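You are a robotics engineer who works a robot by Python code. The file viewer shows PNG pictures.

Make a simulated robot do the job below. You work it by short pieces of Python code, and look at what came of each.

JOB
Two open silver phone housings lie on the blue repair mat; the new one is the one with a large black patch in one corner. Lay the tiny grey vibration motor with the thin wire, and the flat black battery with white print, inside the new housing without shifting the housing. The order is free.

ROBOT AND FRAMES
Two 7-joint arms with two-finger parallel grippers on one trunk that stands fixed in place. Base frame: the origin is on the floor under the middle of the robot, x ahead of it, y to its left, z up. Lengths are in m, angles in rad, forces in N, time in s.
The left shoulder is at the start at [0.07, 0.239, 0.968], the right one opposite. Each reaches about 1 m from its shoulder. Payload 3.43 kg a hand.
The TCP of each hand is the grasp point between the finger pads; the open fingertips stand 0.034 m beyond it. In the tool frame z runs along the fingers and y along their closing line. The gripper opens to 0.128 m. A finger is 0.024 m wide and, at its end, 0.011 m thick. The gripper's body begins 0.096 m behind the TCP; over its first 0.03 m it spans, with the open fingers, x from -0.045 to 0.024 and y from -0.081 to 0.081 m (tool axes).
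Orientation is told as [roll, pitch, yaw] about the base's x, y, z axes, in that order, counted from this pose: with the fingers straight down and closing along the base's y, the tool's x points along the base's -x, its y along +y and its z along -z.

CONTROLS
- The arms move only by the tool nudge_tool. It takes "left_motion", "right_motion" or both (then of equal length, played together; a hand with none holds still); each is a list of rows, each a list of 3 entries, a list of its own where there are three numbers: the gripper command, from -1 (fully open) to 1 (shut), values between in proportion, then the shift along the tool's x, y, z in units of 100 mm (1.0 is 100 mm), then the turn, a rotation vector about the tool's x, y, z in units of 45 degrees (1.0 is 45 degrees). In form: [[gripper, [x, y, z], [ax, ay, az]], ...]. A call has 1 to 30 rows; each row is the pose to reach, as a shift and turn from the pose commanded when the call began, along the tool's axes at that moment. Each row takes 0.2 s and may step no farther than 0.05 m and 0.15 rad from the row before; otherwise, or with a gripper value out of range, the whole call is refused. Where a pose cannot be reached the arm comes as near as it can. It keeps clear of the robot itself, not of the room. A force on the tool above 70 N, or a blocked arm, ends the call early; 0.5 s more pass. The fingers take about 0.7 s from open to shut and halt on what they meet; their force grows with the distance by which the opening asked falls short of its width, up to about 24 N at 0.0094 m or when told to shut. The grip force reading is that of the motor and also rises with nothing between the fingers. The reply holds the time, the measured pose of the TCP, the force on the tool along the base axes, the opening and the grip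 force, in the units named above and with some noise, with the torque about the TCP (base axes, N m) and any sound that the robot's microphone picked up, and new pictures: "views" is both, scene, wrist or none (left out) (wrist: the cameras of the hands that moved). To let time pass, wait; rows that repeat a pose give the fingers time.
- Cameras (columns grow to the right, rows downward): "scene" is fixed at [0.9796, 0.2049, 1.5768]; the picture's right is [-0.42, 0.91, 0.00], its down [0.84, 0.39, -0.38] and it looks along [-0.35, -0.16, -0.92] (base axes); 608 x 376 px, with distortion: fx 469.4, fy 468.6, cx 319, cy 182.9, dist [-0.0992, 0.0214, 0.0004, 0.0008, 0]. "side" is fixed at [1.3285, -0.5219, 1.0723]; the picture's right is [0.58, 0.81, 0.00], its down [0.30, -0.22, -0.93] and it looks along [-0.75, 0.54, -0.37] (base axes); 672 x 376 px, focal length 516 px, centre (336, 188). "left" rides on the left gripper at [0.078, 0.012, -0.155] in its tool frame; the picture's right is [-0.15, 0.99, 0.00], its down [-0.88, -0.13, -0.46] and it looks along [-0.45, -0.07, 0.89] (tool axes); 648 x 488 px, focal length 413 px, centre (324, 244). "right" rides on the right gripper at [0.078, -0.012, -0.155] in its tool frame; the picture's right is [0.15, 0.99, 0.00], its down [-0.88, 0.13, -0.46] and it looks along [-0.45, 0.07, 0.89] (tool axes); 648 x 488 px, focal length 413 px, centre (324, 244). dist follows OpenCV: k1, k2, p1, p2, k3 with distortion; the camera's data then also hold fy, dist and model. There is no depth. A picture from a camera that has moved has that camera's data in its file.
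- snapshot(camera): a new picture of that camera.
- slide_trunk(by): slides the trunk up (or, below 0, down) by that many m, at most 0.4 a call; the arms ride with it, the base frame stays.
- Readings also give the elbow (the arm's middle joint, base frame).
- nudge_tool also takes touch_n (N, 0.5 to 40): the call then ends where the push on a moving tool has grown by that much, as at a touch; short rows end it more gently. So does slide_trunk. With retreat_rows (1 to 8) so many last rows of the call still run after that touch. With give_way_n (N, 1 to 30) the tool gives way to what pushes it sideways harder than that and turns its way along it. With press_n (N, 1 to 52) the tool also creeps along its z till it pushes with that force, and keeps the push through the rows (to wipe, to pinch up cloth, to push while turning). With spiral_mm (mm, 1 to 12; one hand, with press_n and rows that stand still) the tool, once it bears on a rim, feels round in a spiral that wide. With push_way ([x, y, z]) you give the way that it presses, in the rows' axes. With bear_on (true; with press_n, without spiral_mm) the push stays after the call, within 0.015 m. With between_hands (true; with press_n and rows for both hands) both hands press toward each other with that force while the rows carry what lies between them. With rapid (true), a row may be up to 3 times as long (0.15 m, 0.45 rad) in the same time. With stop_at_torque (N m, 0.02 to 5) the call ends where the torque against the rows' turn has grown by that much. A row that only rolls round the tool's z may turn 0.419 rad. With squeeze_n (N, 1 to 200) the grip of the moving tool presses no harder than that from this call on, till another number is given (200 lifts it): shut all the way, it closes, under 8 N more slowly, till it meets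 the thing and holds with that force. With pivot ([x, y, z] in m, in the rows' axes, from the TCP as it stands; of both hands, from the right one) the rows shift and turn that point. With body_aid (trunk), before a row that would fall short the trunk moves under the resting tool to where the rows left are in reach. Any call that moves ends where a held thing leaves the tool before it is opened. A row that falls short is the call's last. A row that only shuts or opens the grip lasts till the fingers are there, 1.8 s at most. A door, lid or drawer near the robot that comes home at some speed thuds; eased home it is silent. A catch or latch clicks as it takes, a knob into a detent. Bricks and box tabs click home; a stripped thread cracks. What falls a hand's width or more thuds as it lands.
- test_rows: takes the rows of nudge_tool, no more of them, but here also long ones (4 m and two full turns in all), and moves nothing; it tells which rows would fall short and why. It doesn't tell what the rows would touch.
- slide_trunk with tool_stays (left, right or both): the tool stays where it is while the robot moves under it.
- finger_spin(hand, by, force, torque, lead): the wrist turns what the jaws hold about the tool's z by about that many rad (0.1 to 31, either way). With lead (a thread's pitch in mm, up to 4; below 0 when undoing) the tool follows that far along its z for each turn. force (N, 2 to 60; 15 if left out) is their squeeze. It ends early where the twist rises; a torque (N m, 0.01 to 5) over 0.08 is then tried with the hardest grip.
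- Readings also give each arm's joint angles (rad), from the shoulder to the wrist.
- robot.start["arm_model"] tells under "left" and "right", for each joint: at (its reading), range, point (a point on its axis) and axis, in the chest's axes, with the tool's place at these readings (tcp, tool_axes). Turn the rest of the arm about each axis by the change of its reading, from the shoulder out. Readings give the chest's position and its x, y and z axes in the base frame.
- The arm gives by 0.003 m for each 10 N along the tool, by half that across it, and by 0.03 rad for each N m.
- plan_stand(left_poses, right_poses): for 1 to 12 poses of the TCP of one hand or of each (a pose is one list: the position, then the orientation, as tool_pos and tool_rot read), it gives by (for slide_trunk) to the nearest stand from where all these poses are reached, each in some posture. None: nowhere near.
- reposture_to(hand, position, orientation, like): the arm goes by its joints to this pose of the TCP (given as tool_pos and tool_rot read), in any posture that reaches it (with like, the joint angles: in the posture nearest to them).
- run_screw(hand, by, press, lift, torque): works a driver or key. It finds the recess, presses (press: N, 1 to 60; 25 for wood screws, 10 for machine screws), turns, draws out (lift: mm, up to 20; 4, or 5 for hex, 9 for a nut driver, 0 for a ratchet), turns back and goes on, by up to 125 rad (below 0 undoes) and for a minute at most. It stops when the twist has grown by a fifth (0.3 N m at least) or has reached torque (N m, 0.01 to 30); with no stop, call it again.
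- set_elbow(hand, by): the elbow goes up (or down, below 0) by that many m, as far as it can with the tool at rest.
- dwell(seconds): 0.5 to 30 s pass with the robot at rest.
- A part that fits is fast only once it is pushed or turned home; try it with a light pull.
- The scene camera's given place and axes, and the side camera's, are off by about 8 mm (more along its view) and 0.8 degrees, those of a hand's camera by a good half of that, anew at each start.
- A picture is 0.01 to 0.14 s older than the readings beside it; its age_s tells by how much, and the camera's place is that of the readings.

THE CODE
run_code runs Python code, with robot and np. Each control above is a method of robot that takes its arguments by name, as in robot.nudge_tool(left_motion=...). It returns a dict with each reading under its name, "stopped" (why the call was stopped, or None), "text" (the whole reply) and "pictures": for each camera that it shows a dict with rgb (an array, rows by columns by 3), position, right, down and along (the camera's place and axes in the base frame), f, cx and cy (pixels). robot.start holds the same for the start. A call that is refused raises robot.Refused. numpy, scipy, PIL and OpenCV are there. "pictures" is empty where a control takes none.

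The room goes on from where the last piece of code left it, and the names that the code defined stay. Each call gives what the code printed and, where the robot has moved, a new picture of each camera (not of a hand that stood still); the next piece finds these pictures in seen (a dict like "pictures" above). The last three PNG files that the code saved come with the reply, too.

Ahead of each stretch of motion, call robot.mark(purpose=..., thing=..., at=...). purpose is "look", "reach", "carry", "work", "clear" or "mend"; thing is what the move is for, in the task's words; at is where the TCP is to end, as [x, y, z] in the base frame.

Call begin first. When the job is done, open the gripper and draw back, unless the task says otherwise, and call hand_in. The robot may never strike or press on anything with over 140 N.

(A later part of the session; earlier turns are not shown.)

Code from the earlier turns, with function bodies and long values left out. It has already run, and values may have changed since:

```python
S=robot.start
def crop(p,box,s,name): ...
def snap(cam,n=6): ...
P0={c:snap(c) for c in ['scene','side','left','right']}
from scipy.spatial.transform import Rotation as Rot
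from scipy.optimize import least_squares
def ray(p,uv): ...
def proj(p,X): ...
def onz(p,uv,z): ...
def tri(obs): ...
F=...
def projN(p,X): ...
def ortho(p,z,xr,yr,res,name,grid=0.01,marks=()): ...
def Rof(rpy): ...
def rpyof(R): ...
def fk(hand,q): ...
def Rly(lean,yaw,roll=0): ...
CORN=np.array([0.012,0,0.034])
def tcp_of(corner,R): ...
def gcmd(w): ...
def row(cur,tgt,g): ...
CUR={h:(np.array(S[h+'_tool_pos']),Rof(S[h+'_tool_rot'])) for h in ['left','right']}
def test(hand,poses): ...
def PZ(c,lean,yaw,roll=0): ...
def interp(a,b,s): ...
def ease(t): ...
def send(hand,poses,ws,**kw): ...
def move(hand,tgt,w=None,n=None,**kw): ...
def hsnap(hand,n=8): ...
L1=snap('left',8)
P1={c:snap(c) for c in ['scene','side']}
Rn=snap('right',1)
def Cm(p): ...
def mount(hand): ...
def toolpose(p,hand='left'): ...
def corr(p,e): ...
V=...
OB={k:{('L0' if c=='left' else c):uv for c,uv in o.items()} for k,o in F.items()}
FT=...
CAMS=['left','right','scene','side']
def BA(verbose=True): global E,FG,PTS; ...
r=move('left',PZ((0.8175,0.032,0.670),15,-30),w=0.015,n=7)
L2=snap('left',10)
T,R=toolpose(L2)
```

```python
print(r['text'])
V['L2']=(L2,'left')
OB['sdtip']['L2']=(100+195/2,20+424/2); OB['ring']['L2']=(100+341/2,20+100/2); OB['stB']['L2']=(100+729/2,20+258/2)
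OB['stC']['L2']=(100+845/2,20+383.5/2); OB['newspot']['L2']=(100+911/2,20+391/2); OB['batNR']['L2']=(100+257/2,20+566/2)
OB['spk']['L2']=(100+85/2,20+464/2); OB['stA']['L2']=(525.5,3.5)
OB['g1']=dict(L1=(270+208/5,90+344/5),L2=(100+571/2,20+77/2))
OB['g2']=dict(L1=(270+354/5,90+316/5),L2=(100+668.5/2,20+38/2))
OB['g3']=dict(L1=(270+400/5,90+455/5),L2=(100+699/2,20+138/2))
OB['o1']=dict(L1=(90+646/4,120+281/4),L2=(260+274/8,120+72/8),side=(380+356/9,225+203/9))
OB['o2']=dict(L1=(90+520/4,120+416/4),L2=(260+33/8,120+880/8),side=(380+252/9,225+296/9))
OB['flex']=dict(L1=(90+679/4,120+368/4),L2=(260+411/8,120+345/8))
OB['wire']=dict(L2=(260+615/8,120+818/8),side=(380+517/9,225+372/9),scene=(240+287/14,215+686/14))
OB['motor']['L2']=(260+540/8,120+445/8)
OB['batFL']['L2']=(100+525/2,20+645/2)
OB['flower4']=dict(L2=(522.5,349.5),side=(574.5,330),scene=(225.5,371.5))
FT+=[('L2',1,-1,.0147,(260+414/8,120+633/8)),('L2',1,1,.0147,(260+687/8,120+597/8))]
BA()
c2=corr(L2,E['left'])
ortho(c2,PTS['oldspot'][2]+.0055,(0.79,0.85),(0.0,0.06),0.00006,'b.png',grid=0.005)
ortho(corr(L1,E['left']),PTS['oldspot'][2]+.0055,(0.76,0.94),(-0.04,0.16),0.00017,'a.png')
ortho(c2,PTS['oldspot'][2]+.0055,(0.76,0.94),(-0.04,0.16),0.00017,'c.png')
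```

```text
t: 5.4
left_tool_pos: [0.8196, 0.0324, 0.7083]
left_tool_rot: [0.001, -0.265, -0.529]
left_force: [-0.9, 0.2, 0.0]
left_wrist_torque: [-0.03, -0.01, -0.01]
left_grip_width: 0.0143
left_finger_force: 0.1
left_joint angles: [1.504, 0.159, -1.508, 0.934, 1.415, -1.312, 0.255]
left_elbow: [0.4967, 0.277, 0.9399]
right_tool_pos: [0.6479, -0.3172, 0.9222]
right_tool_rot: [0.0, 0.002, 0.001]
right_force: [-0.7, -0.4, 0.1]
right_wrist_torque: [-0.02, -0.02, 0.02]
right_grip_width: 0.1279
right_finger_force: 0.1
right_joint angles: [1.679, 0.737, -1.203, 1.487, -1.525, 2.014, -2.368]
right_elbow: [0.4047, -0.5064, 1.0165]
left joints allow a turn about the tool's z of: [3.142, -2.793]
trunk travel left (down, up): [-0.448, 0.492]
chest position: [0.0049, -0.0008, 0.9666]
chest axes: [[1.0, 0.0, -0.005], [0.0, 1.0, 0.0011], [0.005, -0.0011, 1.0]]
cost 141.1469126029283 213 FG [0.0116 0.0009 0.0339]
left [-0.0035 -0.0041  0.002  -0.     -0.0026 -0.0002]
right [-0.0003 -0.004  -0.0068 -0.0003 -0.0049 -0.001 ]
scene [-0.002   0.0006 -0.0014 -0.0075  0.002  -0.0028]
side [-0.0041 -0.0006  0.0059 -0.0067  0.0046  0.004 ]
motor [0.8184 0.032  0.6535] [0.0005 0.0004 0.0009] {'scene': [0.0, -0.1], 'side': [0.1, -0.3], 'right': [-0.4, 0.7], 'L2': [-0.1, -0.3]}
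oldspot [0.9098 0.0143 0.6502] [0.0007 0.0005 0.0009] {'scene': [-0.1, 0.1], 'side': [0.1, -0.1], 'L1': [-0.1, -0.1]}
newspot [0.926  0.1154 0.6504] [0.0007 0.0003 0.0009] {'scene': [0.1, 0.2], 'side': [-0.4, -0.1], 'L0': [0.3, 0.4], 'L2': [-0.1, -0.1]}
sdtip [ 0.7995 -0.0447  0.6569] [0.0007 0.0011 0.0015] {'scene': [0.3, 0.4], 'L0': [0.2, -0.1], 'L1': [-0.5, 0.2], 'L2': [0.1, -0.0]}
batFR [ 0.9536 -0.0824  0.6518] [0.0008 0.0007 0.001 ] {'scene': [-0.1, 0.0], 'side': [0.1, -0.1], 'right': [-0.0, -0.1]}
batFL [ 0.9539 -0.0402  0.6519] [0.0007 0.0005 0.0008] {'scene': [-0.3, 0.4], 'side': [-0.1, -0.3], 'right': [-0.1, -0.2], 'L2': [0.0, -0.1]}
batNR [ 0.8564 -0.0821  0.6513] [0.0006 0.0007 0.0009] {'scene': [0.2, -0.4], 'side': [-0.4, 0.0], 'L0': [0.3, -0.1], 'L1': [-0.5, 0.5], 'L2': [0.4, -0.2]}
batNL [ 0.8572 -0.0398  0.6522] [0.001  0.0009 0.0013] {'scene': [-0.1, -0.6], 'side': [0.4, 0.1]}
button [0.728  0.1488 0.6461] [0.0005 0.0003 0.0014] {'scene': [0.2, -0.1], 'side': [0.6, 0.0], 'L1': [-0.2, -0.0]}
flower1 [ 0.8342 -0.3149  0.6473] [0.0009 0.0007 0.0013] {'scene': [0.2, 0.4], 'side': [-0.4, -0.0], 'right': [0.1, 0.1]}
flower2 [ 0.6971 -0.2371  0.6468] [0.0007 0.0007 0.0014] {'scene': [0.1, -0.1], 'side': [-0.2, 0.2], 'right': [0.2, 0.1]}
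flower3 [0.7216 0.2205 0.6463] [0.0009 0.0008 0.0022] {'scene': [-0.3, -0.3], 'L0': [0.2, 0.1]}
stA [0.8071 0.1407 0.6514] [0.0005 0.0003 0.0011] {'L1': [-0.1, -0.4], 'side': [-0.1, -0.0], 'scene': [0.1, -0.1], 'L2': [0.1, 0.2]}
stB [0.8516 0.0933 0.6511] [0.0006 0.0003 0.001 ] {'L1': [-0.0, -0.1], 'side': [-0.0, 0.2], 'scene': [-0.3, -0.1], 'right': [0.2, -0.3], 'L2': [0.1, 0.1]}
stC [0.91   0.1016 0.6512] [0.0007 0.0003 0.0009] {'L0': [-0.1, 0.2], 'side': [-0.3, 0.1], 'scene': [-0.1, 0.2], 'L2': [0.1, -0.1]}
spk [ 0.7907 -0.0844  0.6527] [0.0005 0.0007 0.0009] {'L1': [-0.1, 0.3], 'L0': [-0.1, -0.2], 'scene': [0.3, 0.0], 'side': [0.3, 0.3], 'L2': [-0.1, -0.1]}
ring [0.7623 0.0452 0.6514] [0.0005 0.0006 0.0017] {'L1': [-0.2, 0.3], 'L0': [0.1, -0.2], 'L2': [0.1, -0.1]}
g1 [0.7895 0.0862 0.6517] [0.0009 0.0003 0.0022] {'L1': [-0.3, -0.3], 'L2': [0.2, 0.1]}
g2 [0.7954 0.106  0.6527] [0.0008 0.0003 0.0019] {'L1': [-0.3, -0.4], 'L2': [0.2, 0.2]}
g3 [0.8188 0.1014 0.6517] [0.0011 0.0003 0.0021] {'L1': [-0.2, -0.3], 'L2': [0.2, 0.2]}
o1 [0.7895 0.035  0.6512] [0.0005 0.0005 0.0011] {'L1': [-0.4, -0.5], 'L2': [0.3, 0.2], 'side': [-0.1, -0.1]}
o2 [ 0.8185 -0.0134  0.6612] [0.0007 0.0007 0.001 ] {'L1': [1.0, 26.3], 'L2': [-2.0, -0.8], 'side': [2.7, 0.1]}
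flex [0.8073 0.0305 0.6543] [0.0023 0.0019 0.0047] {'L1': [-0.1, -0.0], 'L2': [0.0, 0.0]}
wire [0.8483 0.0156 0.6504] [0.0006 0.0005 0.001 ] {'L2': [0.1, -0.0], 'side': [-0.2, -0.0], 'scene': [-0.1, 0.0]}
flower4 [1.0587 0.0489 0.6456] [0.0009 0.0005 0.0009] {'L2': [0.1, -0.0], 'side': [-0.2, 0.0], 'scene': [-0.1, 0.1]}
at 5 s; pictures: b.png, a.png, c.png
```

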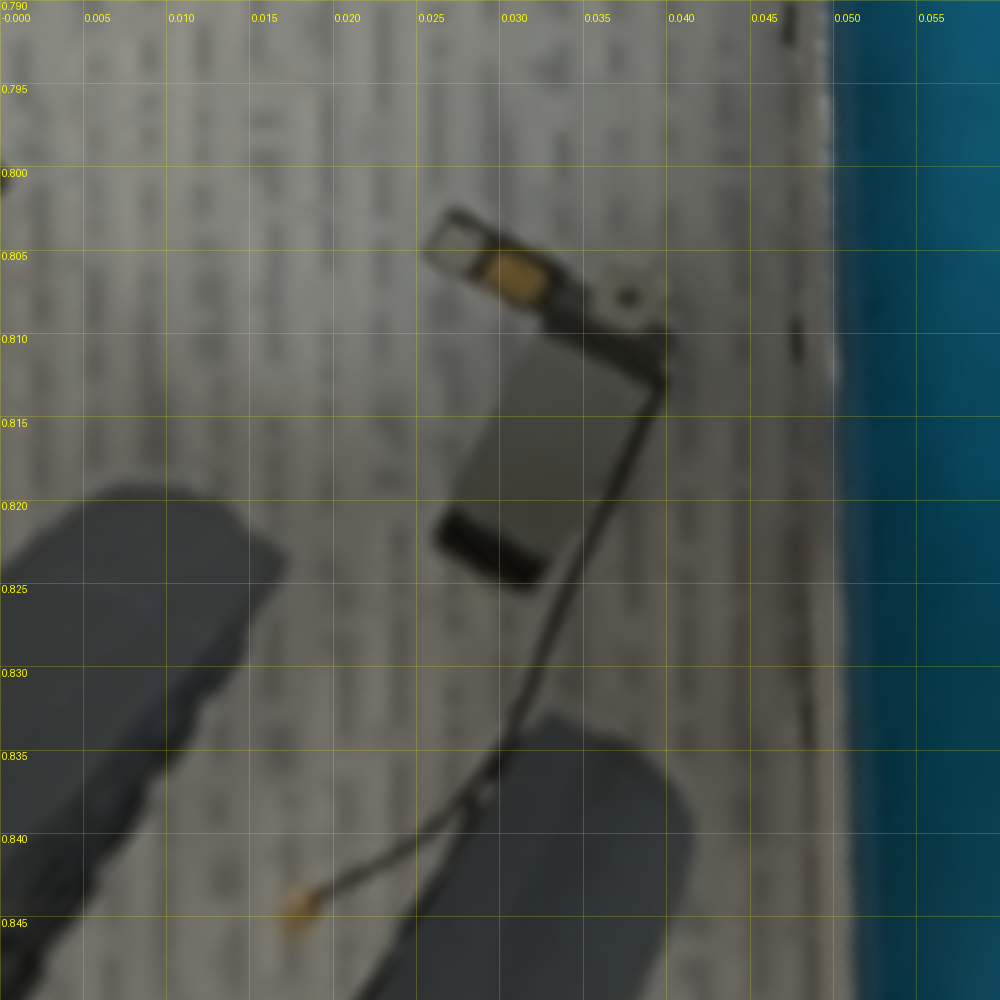

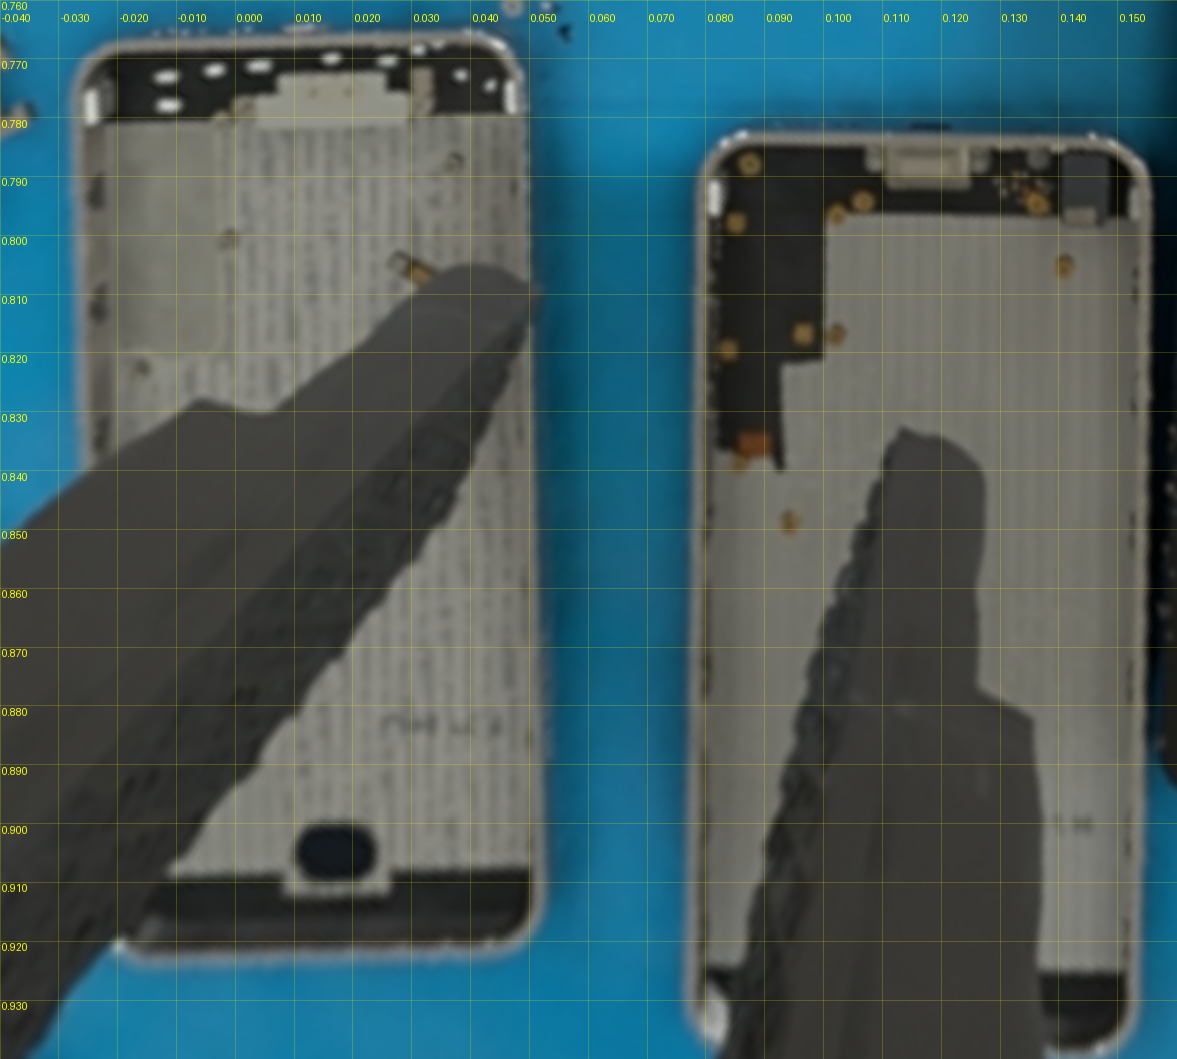

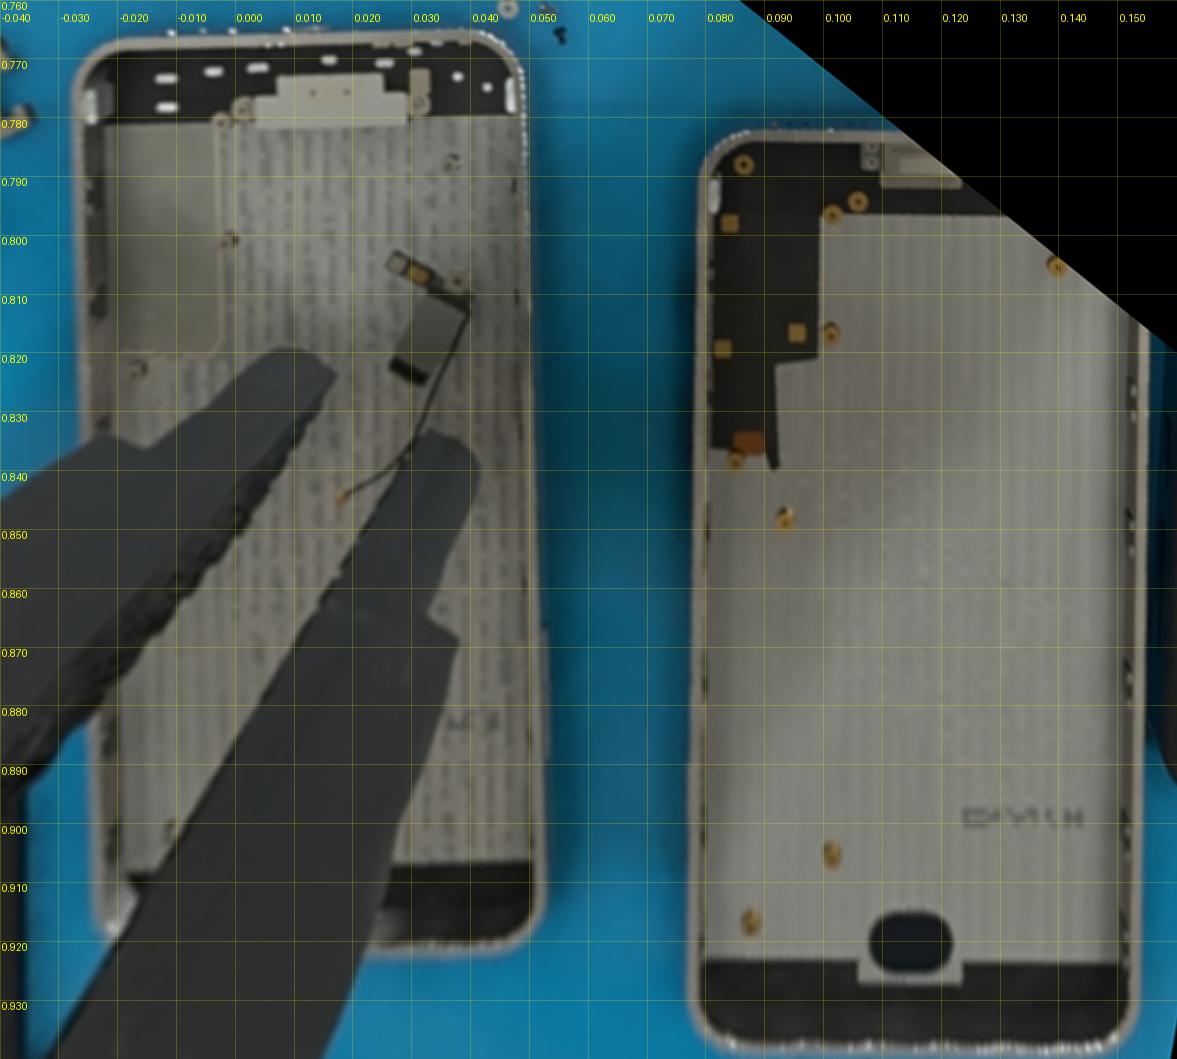

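```python
OB['o2']=dict(L1=(90+531/4,120+521/4),L2=(260+33/8,120+880/8))
BA(False); c2=corr(L2,E['left'])
zt=PTS['motor'][2]; print(PTS['motor'],PTS['oldspot'],PTS['wire'])
cs=[onz(c2,(260+u/8,120+v/8),zt) for u,v in [(458,368),(590,342),(607,535),(505,553)]]
mc=np.mean(cs,0); print(np.array(cs),mc)
ya=np.radians(-27); ax=np.array([np.cos(ya),np.sin(ya),0]); lat=np.array([-ax[1],ax[0],0])
g=mc-0.0005*ax-0.0017*lat; print('grasp corner',g)
T,R=toolpose(L2); off=(T+R@CORN)-(CUR['left'][0]+CUR['left'][1]@CORN); print('off',off)
zs=[0.669,0.665,0.661,0.6585]+list(np.arange(0.657,0.6465,-0.0007))
poses=[PZ(np.array([g[0],g[1],z])-off,15,-30) for z in zs]
robot.mark(purpose='reach',thing='vibration motor',at=PZ((g[0],g[1],0.6503),15,-30)[0].tolist())
r=send('left',poses,[0.015]*len(poses),touch_n=2.5)
print(r['text'])
L3=snap('left',8); T,R=toolpose(L3); print(np.degrees(rpyof(R)),T+R@CORN)
crop(L3,(260,130,400,270),8,'a.png')
```

```text
cost 24.52124134038133 211 FG [0.0116 0.001  0.0339]
left [-0.0034 -0.004   0.0019  0.0006 -0.003  -0.0005]
right [-0.0004 -0.0039 -0.0069  0.0001 -0.0044 -0.001 ]
scene [-0.0018  0.0007 -0.0011 -0.0072  0.0019 -0.0029]
side [-0.0043 -0.0006  0.006  -0.0063  0.0046  0.0038]
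[0.8183 0.032  0.6537] [0.9095 0.0144 0.6503] [0.8481 0.0157 0.6506]
[[0.8107 0.0315 0.6537]
 [0.8145 0.039  0.6537]
 [0.8267 0.0311 0.6537]
 [0.8235 0.0251 0.6537]] [0.8189 0.0317 0.6537]
grasp corner [0.8176 0.0304 0.6537]
off [0.0002 0.0002 0.0024]
stopped stopped in row 18 (left hand): the force on the tool changed by as much as was asked; the commanded pose now lies on the row's line, as far along as the tool got t 9.6 tcp [0.8194 0.0291 0.6855] err [-0.0004  0.0003  0.0055] rpy [  0.1719 -15.1834 -30.1949] corner [0.8171 0.0305 0.6495] F [0.7, 0.6, 2.0] w 0.0143 ff 0.0
t: 9.6
left_tool_pos: [0.8194, 0.0291, 0.6855]
left_tool_rot: [0.003, -0.265, -0.527]
left_force: [0.7, 0.6, 2.0]
left_wrist_torque: [0.03, 0.01, 0.01]
left_grip_width: 0.0143
left_finger_force: 0.0
left_joint angles: [1.475, 0.148, -1.51, 0.92, 1.396, -1.29, 0.251]
left_elbow: [0.4944, 0.2705, 0.9282]
right_tool_pos: [0.648, -0.3173, 0.922]
right_tool_rot: [0.0, 0.002, 0.001]
right_force: [-0.4, -0.1, 0.1]
right_wrist_torque: [-0.01, 0.02, -0.03]
right_grip_width: 0.1279
right_finger_force: 0.0
right_joint angles: [1.679, 0.737, -1.204, 1.485, -1.525, 2.014, -2.368]
right_elbow: [0.4038, -0.506, 1.016]
left joints allow a turn about the tool's z of: [3.142, -2.793]
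trunk travel left (down, up): [-0.448, 0.492]
chest position: [0.0048, -0.0009, 0.9666]
chest axes: [[1.0, 0.0, -0.005], [0.0, 1.0, 0.0011], [0.005, -0.0011, 1.0]]
stopped in row 18 (left hand): the force on the tool changed by as much as was asked; the commanded pose now lies on the row's line, as far along as the tool got
[  0.2109 -15.0253 -30.3153] [0.8181 0.0299 0.6506]
at 10 s; pictures: scene, left, side, a.png
```

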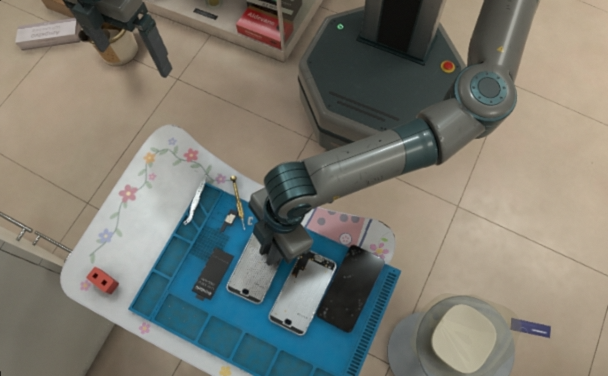

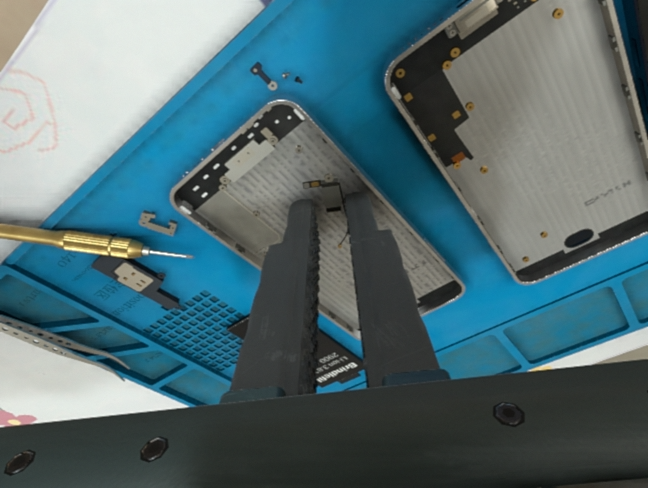

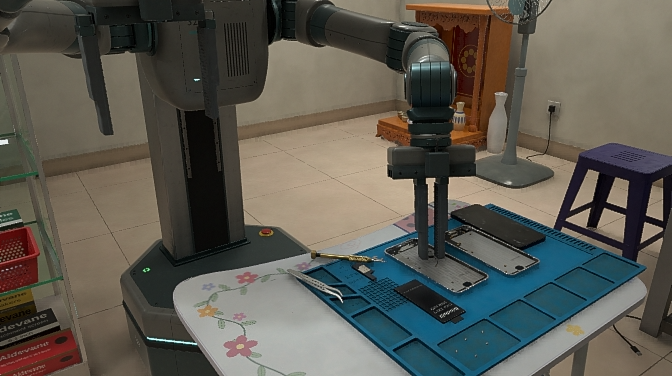

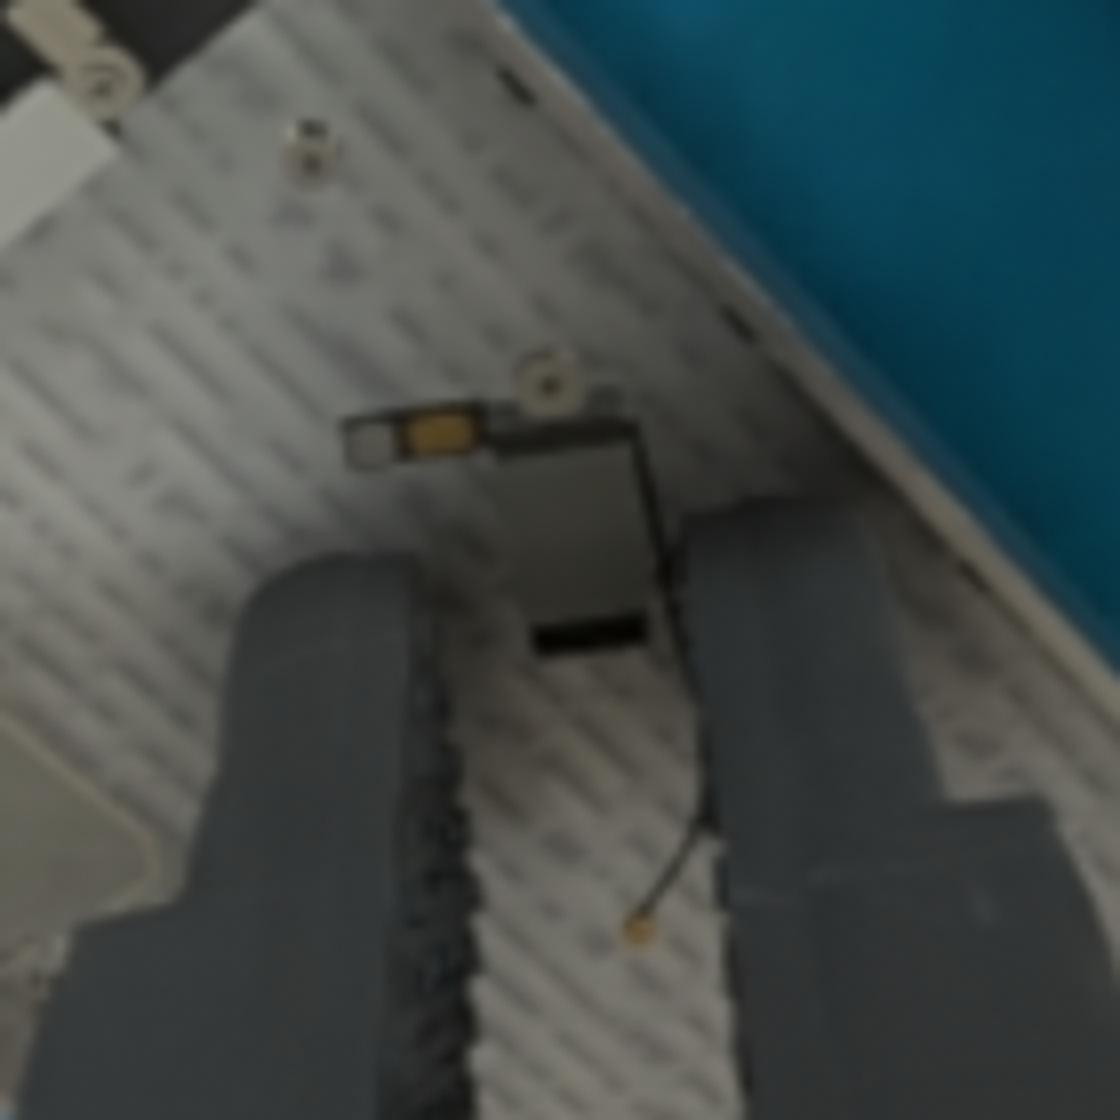

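```python
CUR['left']=toolpose(L3)
p=(CUR['left'][0]+[0,0,0.0003],CUR['left'][1])
r=send('left',[p,p,p],[0,0,0],squeeze_n=6)
L4=snap('left',8); T,R=toolpose(L4); print(np.degrees(rpyof(R)),T+R@CORN)
crop(L4,(260,130,400,270),8,'a.png')
```

```text
stopped None t 10.5 tcp [0.8194 0.0287 0.6856] err [-0.001   0.0004 -0.0012] rpy [  0.1719 -15.1261 -30.1949] corner [0.8171 0.0302 0.6496] F [0.1, -0.2, 0.9] w 0.0085 ff 5.4
[  0.2299 -14.9399 -30.3289] [0.818  0.0295 0.6506]
at 11 s; pictures: scene, left, side, a.png
```

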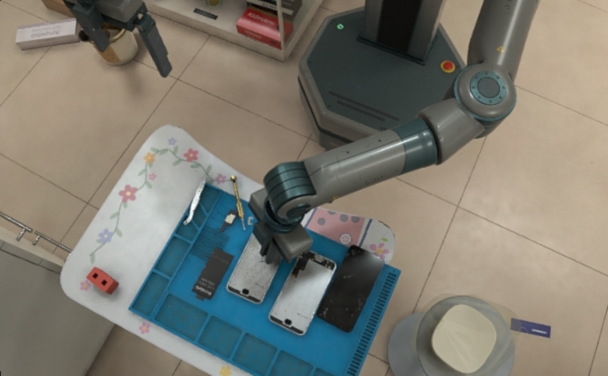

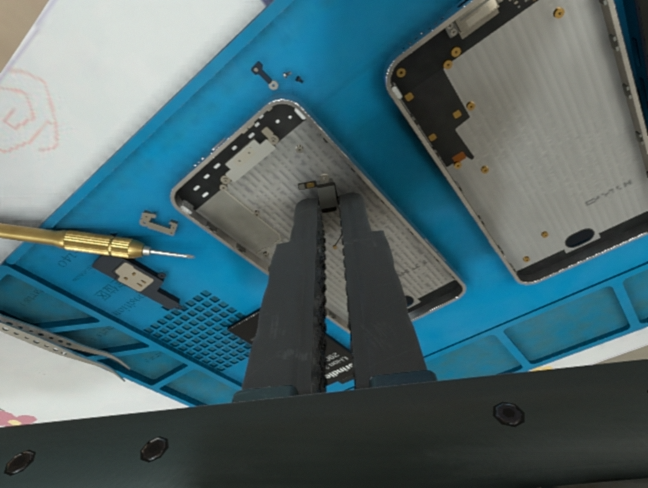

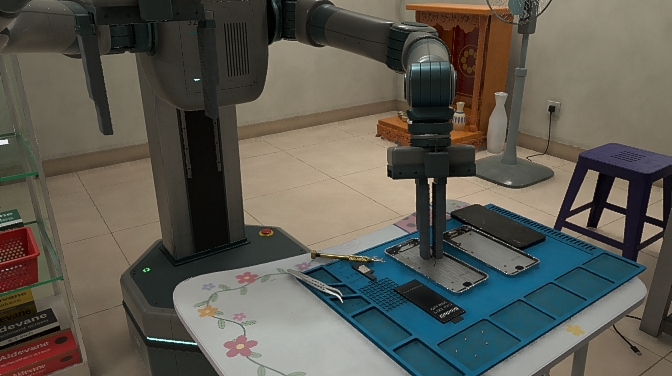

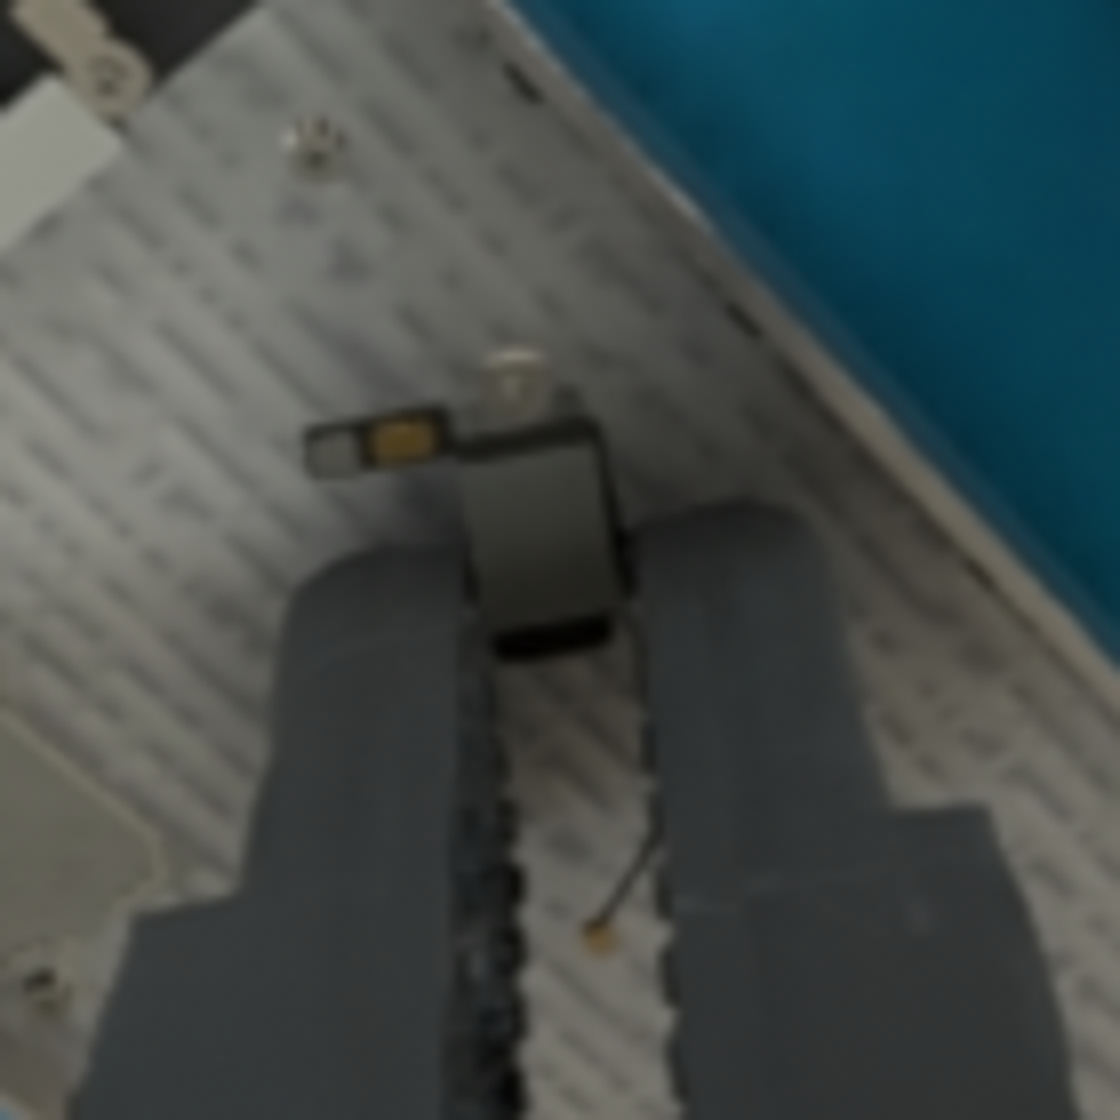

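```python
def sm(t): t=np.clip(t,0,1); return 3*t*t-2*t**3
def arc(c0,c1,R_0,R_1,h,n,lo=0.14,hi=0.92):
    out=[]
    for i in range(n):
        t=(i+1)/n; s=ease(np.clip((t-lo)/(hi-lo),0,1))
        c=c0+(c1-c0)*s
        c[2]=c0[2]+(h-c0[2])*np.sin(min(t/0.35,1)*np.pi/2)**1.3+(c1[2]-h)*sm((t-0.65)/0.35)
        R=interp((c0,R_0),(c1,R_1),s)[1]; out.append((tcp_of(c,R),R))
    return out
T,R=CUR['left']; c0=T+R@CORN
ps=arc(c0,np.array([0.8165,0.1365,0.664]),R,Rly(15,-90),0.678,15)
print(np.array([p[0]+p[1]@CORN for p in ps]))
tx=test('left',ps+[PZ((0.8165,0.1365,0.649),15,-90)]); print(tx)
if tx.startswith('every'):
    robot.mark(purpose='carry',thing='vibration motor',at=PZ((0.8165,0.1365,0.6506),15,-90)[0].tolist())
    r=send('left',ps,[0]*len(ps))
    L5=snap('left',8); T,R=toolpose(L5); print(np.degrees(rpyof(R)),T+R@CORN,r['left_joint angles'])
    crop(L5,(230,100,430,300),5,'a.png')
    ortho(corr(L5,E['left']),0.6506,(0.775,0.865),(0.07,0.16),0.00009,'b.png',grid=0.005)
```

```text
[[0.8181 0.0299 0.6564]
 [0.8181 0.0299 0.6637]
 [0.818  0.0349 0.6706]
 [0.8179 0.0423 0.6756]
 [0.8178 0.0513 0.6779]
 [0.8176 0.0615 0.678 ]
 [0.8175 0.0724 0.678 ]
 [0.8173 0.0837 0.678 ]
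 [0.8171 0.0951 0.678 ]
 [0.817  0.106  0.6779]
 [0.8168 0.116  0.676 ]
 [0.8167 0.1249 0.6725]
 [0.8166 0.1321 0.6685]
 [0.8165 0.1365 0.6653]
 [0.8165 0.1365 0.664 ]]
every row is in reach
stopped None t 14.1 tcp [0.8141 0.1341 0.6989] err [-0.0024  0.0004 -0.001 ] rpy [  0.1719 -15.0688 -89.8398] corner [0.8142 0.1368 0.6629] F [-0.6, -0.4, 0.2] w 0.0085 ff 5.3
[  0.2029 -14.9765 -89.8221] [0.8162 0.1385 0.6624] [1.468, 0.248, -1.395, 0.703, 1.627, -1.47, -1.133]
at 14 s; pictures: scene, left, side, a.png, b.png
```

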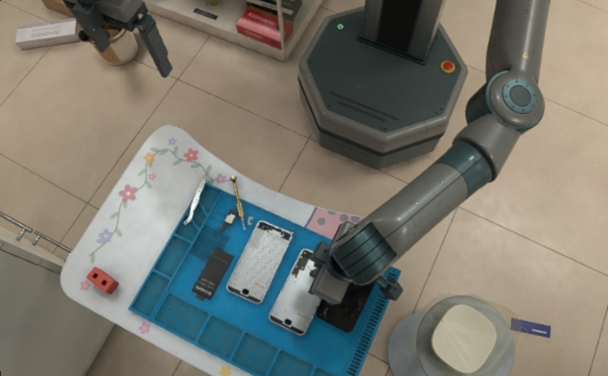

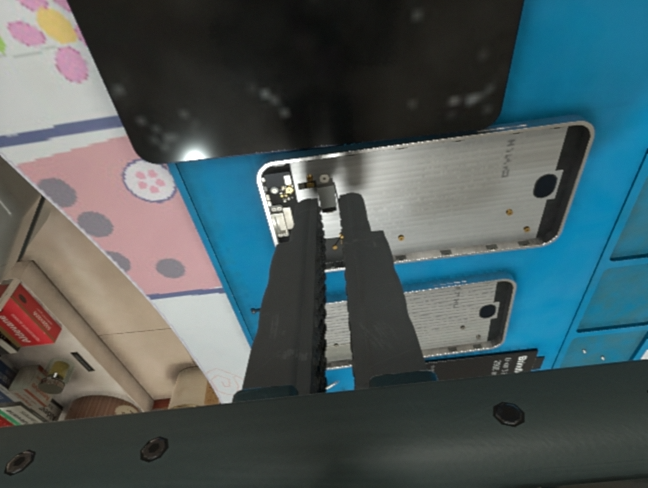

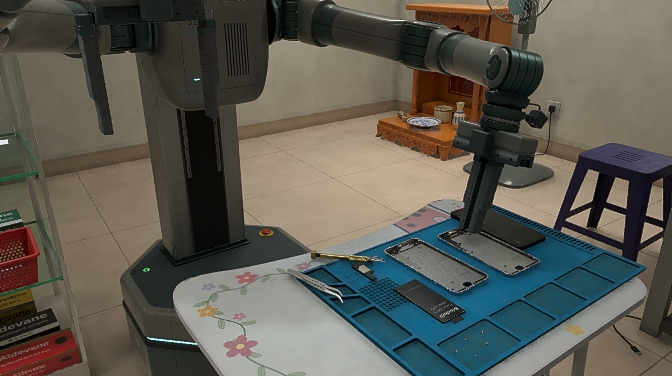

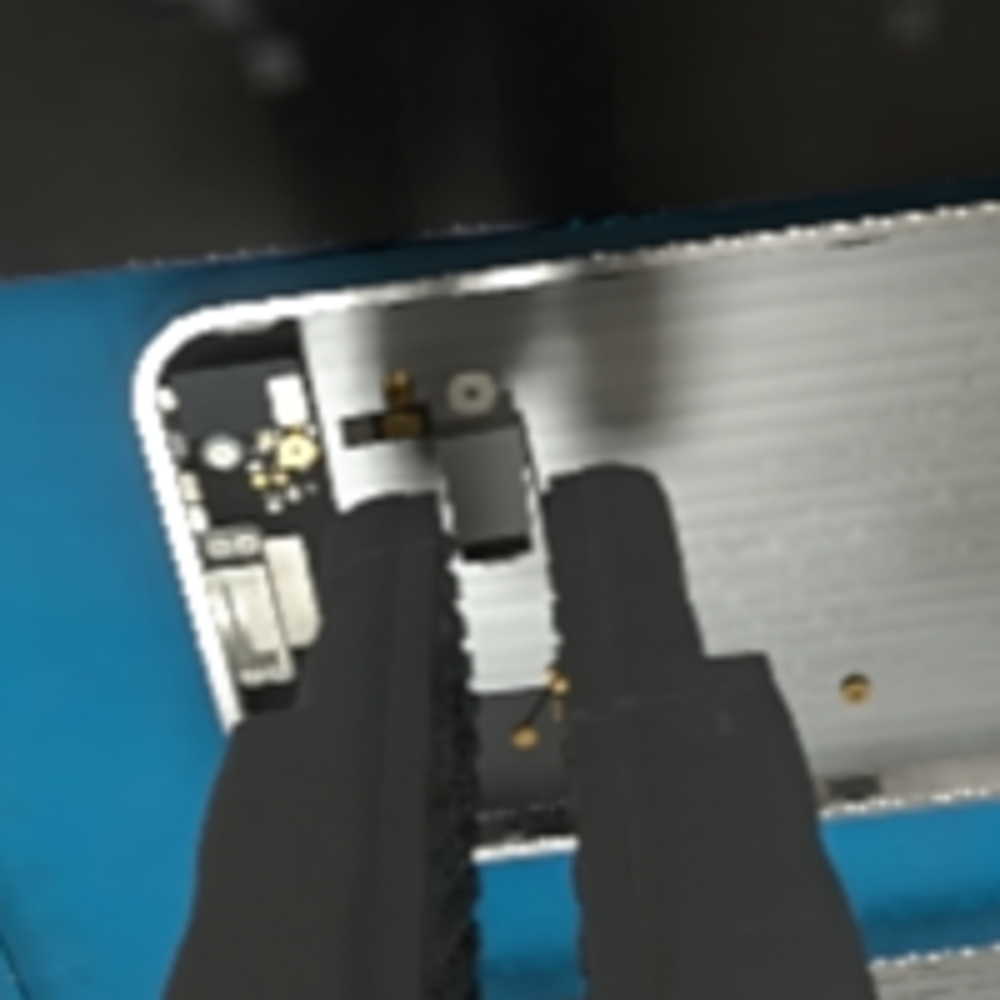

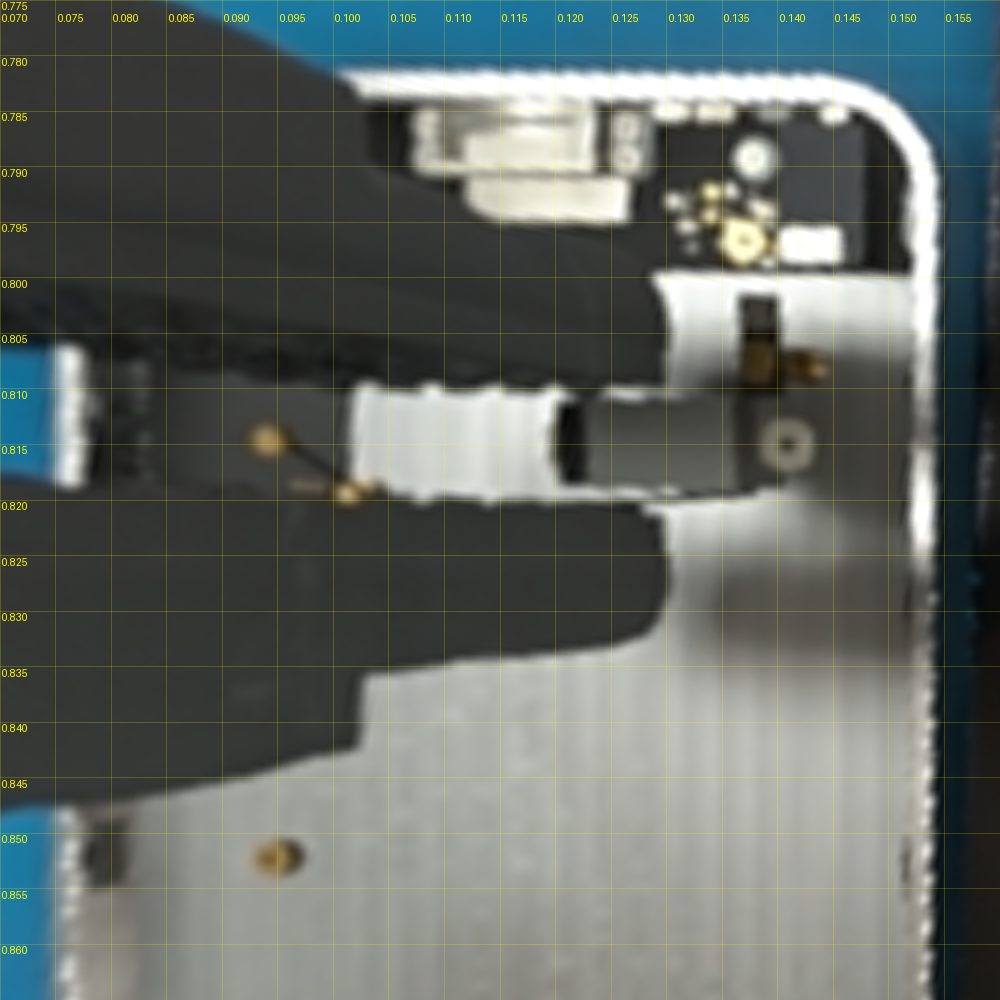

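```python
zs=[0.661,0.6585,0.6565]+list(np.arange(0.655,0.6475,-0.0006))
poses=[PZ((0.8168,0.136,z),15,-90) for z in zs]
r=send('left',poses,[0]*len(poses),touch_n=2.0)
L6=snap('left',8); T,R=toolpose(L6); print(np.degrees(rpyof(R)),T+R@CORN)
crop(L6,(230,100,430,300),5,'a.png')
ortho(corr(L6,E['left']),0.6506,(0.775,0.865),(0.07,0.16),0.00009,'b.png',grid=0.005)
```

```text
stopped stopped in row 12 (left hand): the force on the tool changed by as much as was asked; the commanded pose now lies on the row's line, as far along as the tool got t 16.9 tcp [0.8154 0.1342 0.6856] err [-0.0014  0.001   0.0019] rpy [  0.1719 -15.0688 -89.8398] corner [0.8155 0.1369 0.6496] F [-0.7, 1.1, 1.0] w 0.0085 ff 5.3
[  0.1367 -15.0195 -89.9497] [0.8167 0.1367 0.6492]
at 17 s; pictures: scene, left, side, a.png, b.png
```

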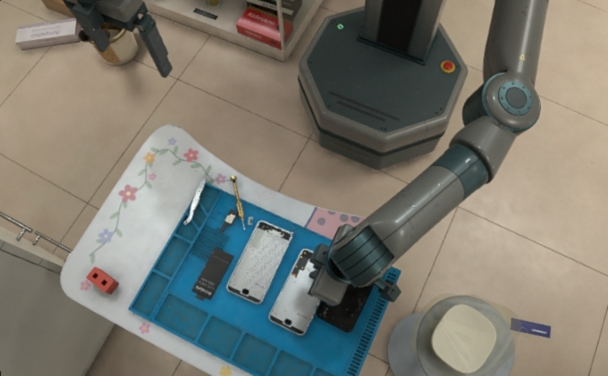

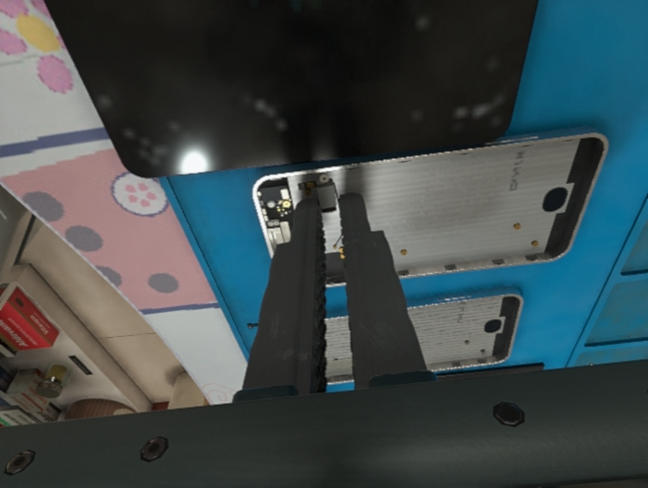

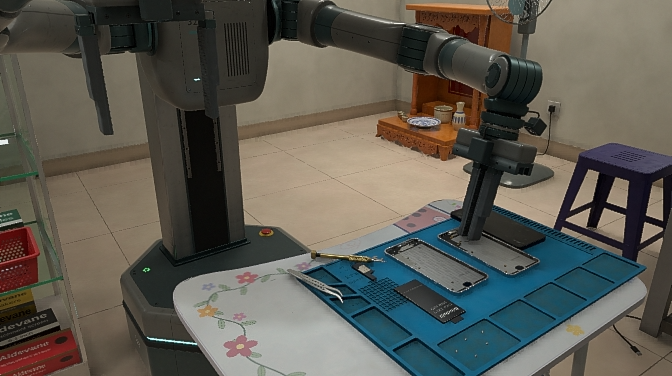

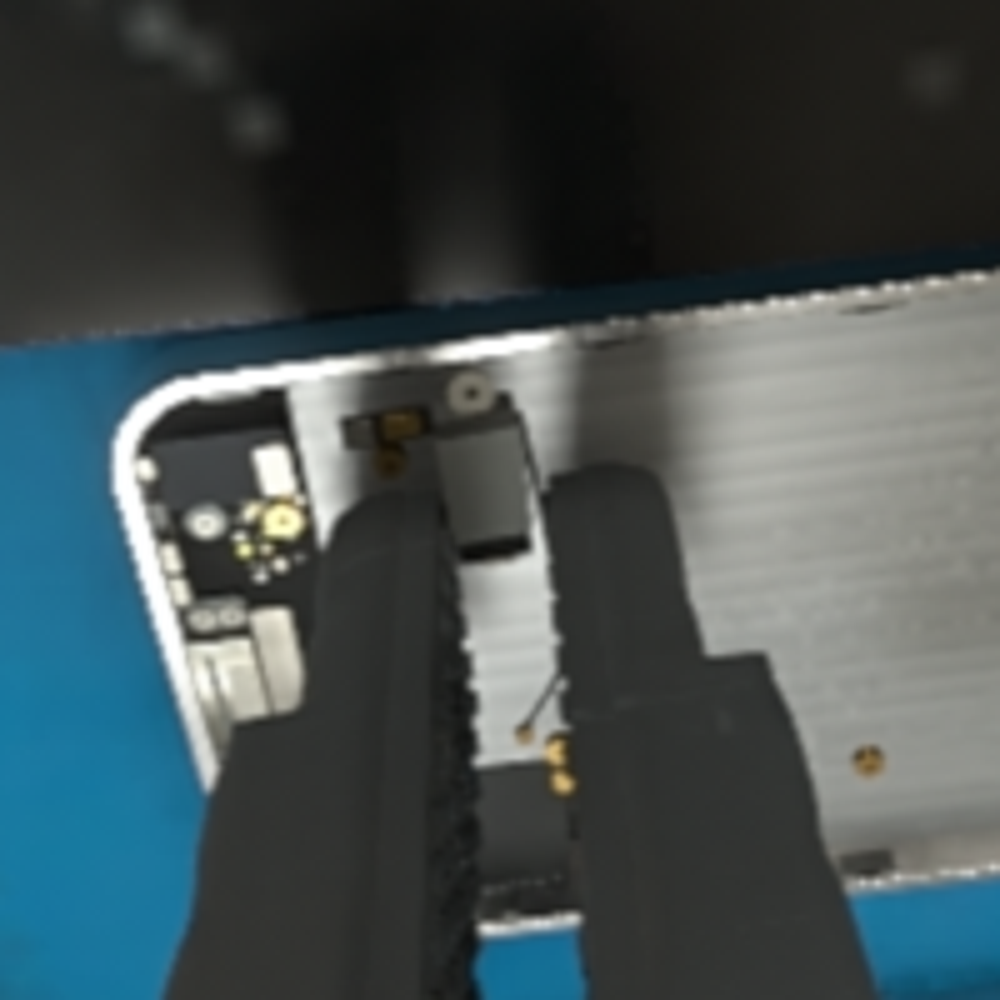

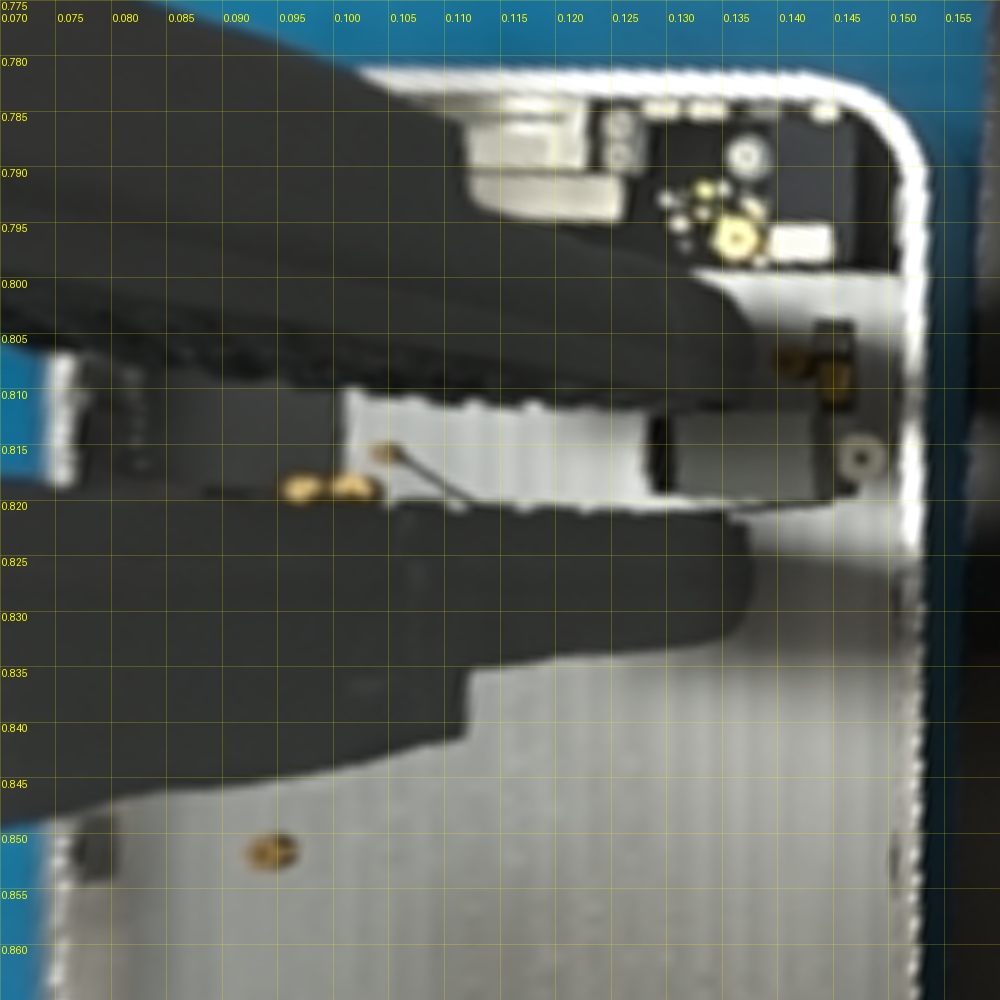

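```python
CUR['left']=toolpose(L6); T,R=CUR['left']
robot.mark(purpose='clear',thing='vibration motor',at=(T+[0,0,0.018]).tolist())
dz=[0.0006,0.0006,0.0006,0.003,0.009,0.018]
r=send('left',[(T+[0,0,d],R) for d in dz],[0]+[0.0128]*5)
L7=snap('left',8); T,R=toolpose(L7); print(np.degrees(rpyof(R)),T+R@CORN)
crop(L7,(230,100,430,300),5,'a.png')
ortho(corr(L7,E['left']),0.6506,(0.775,0.865),(0.07,0.16),0.00009,'b.png',grid=0.005)
```

```text
stopped None t 18.8 tcp [0.8162 0.1334 0.7035] err [-0.0005 -0.0005  0.0004] rpy [  0.1146 -14.9542 -89.8398] corner [0.8163 0.1362 0.6676] F [0.6, -0.9, -0.9] w 0.0127 ff 0.1
[  0.1911 -15.0275 -89.8578] [0.8165 0.1372 0.6686]
at 19 s; pictures: scene, left, side, a.png, b.png
```

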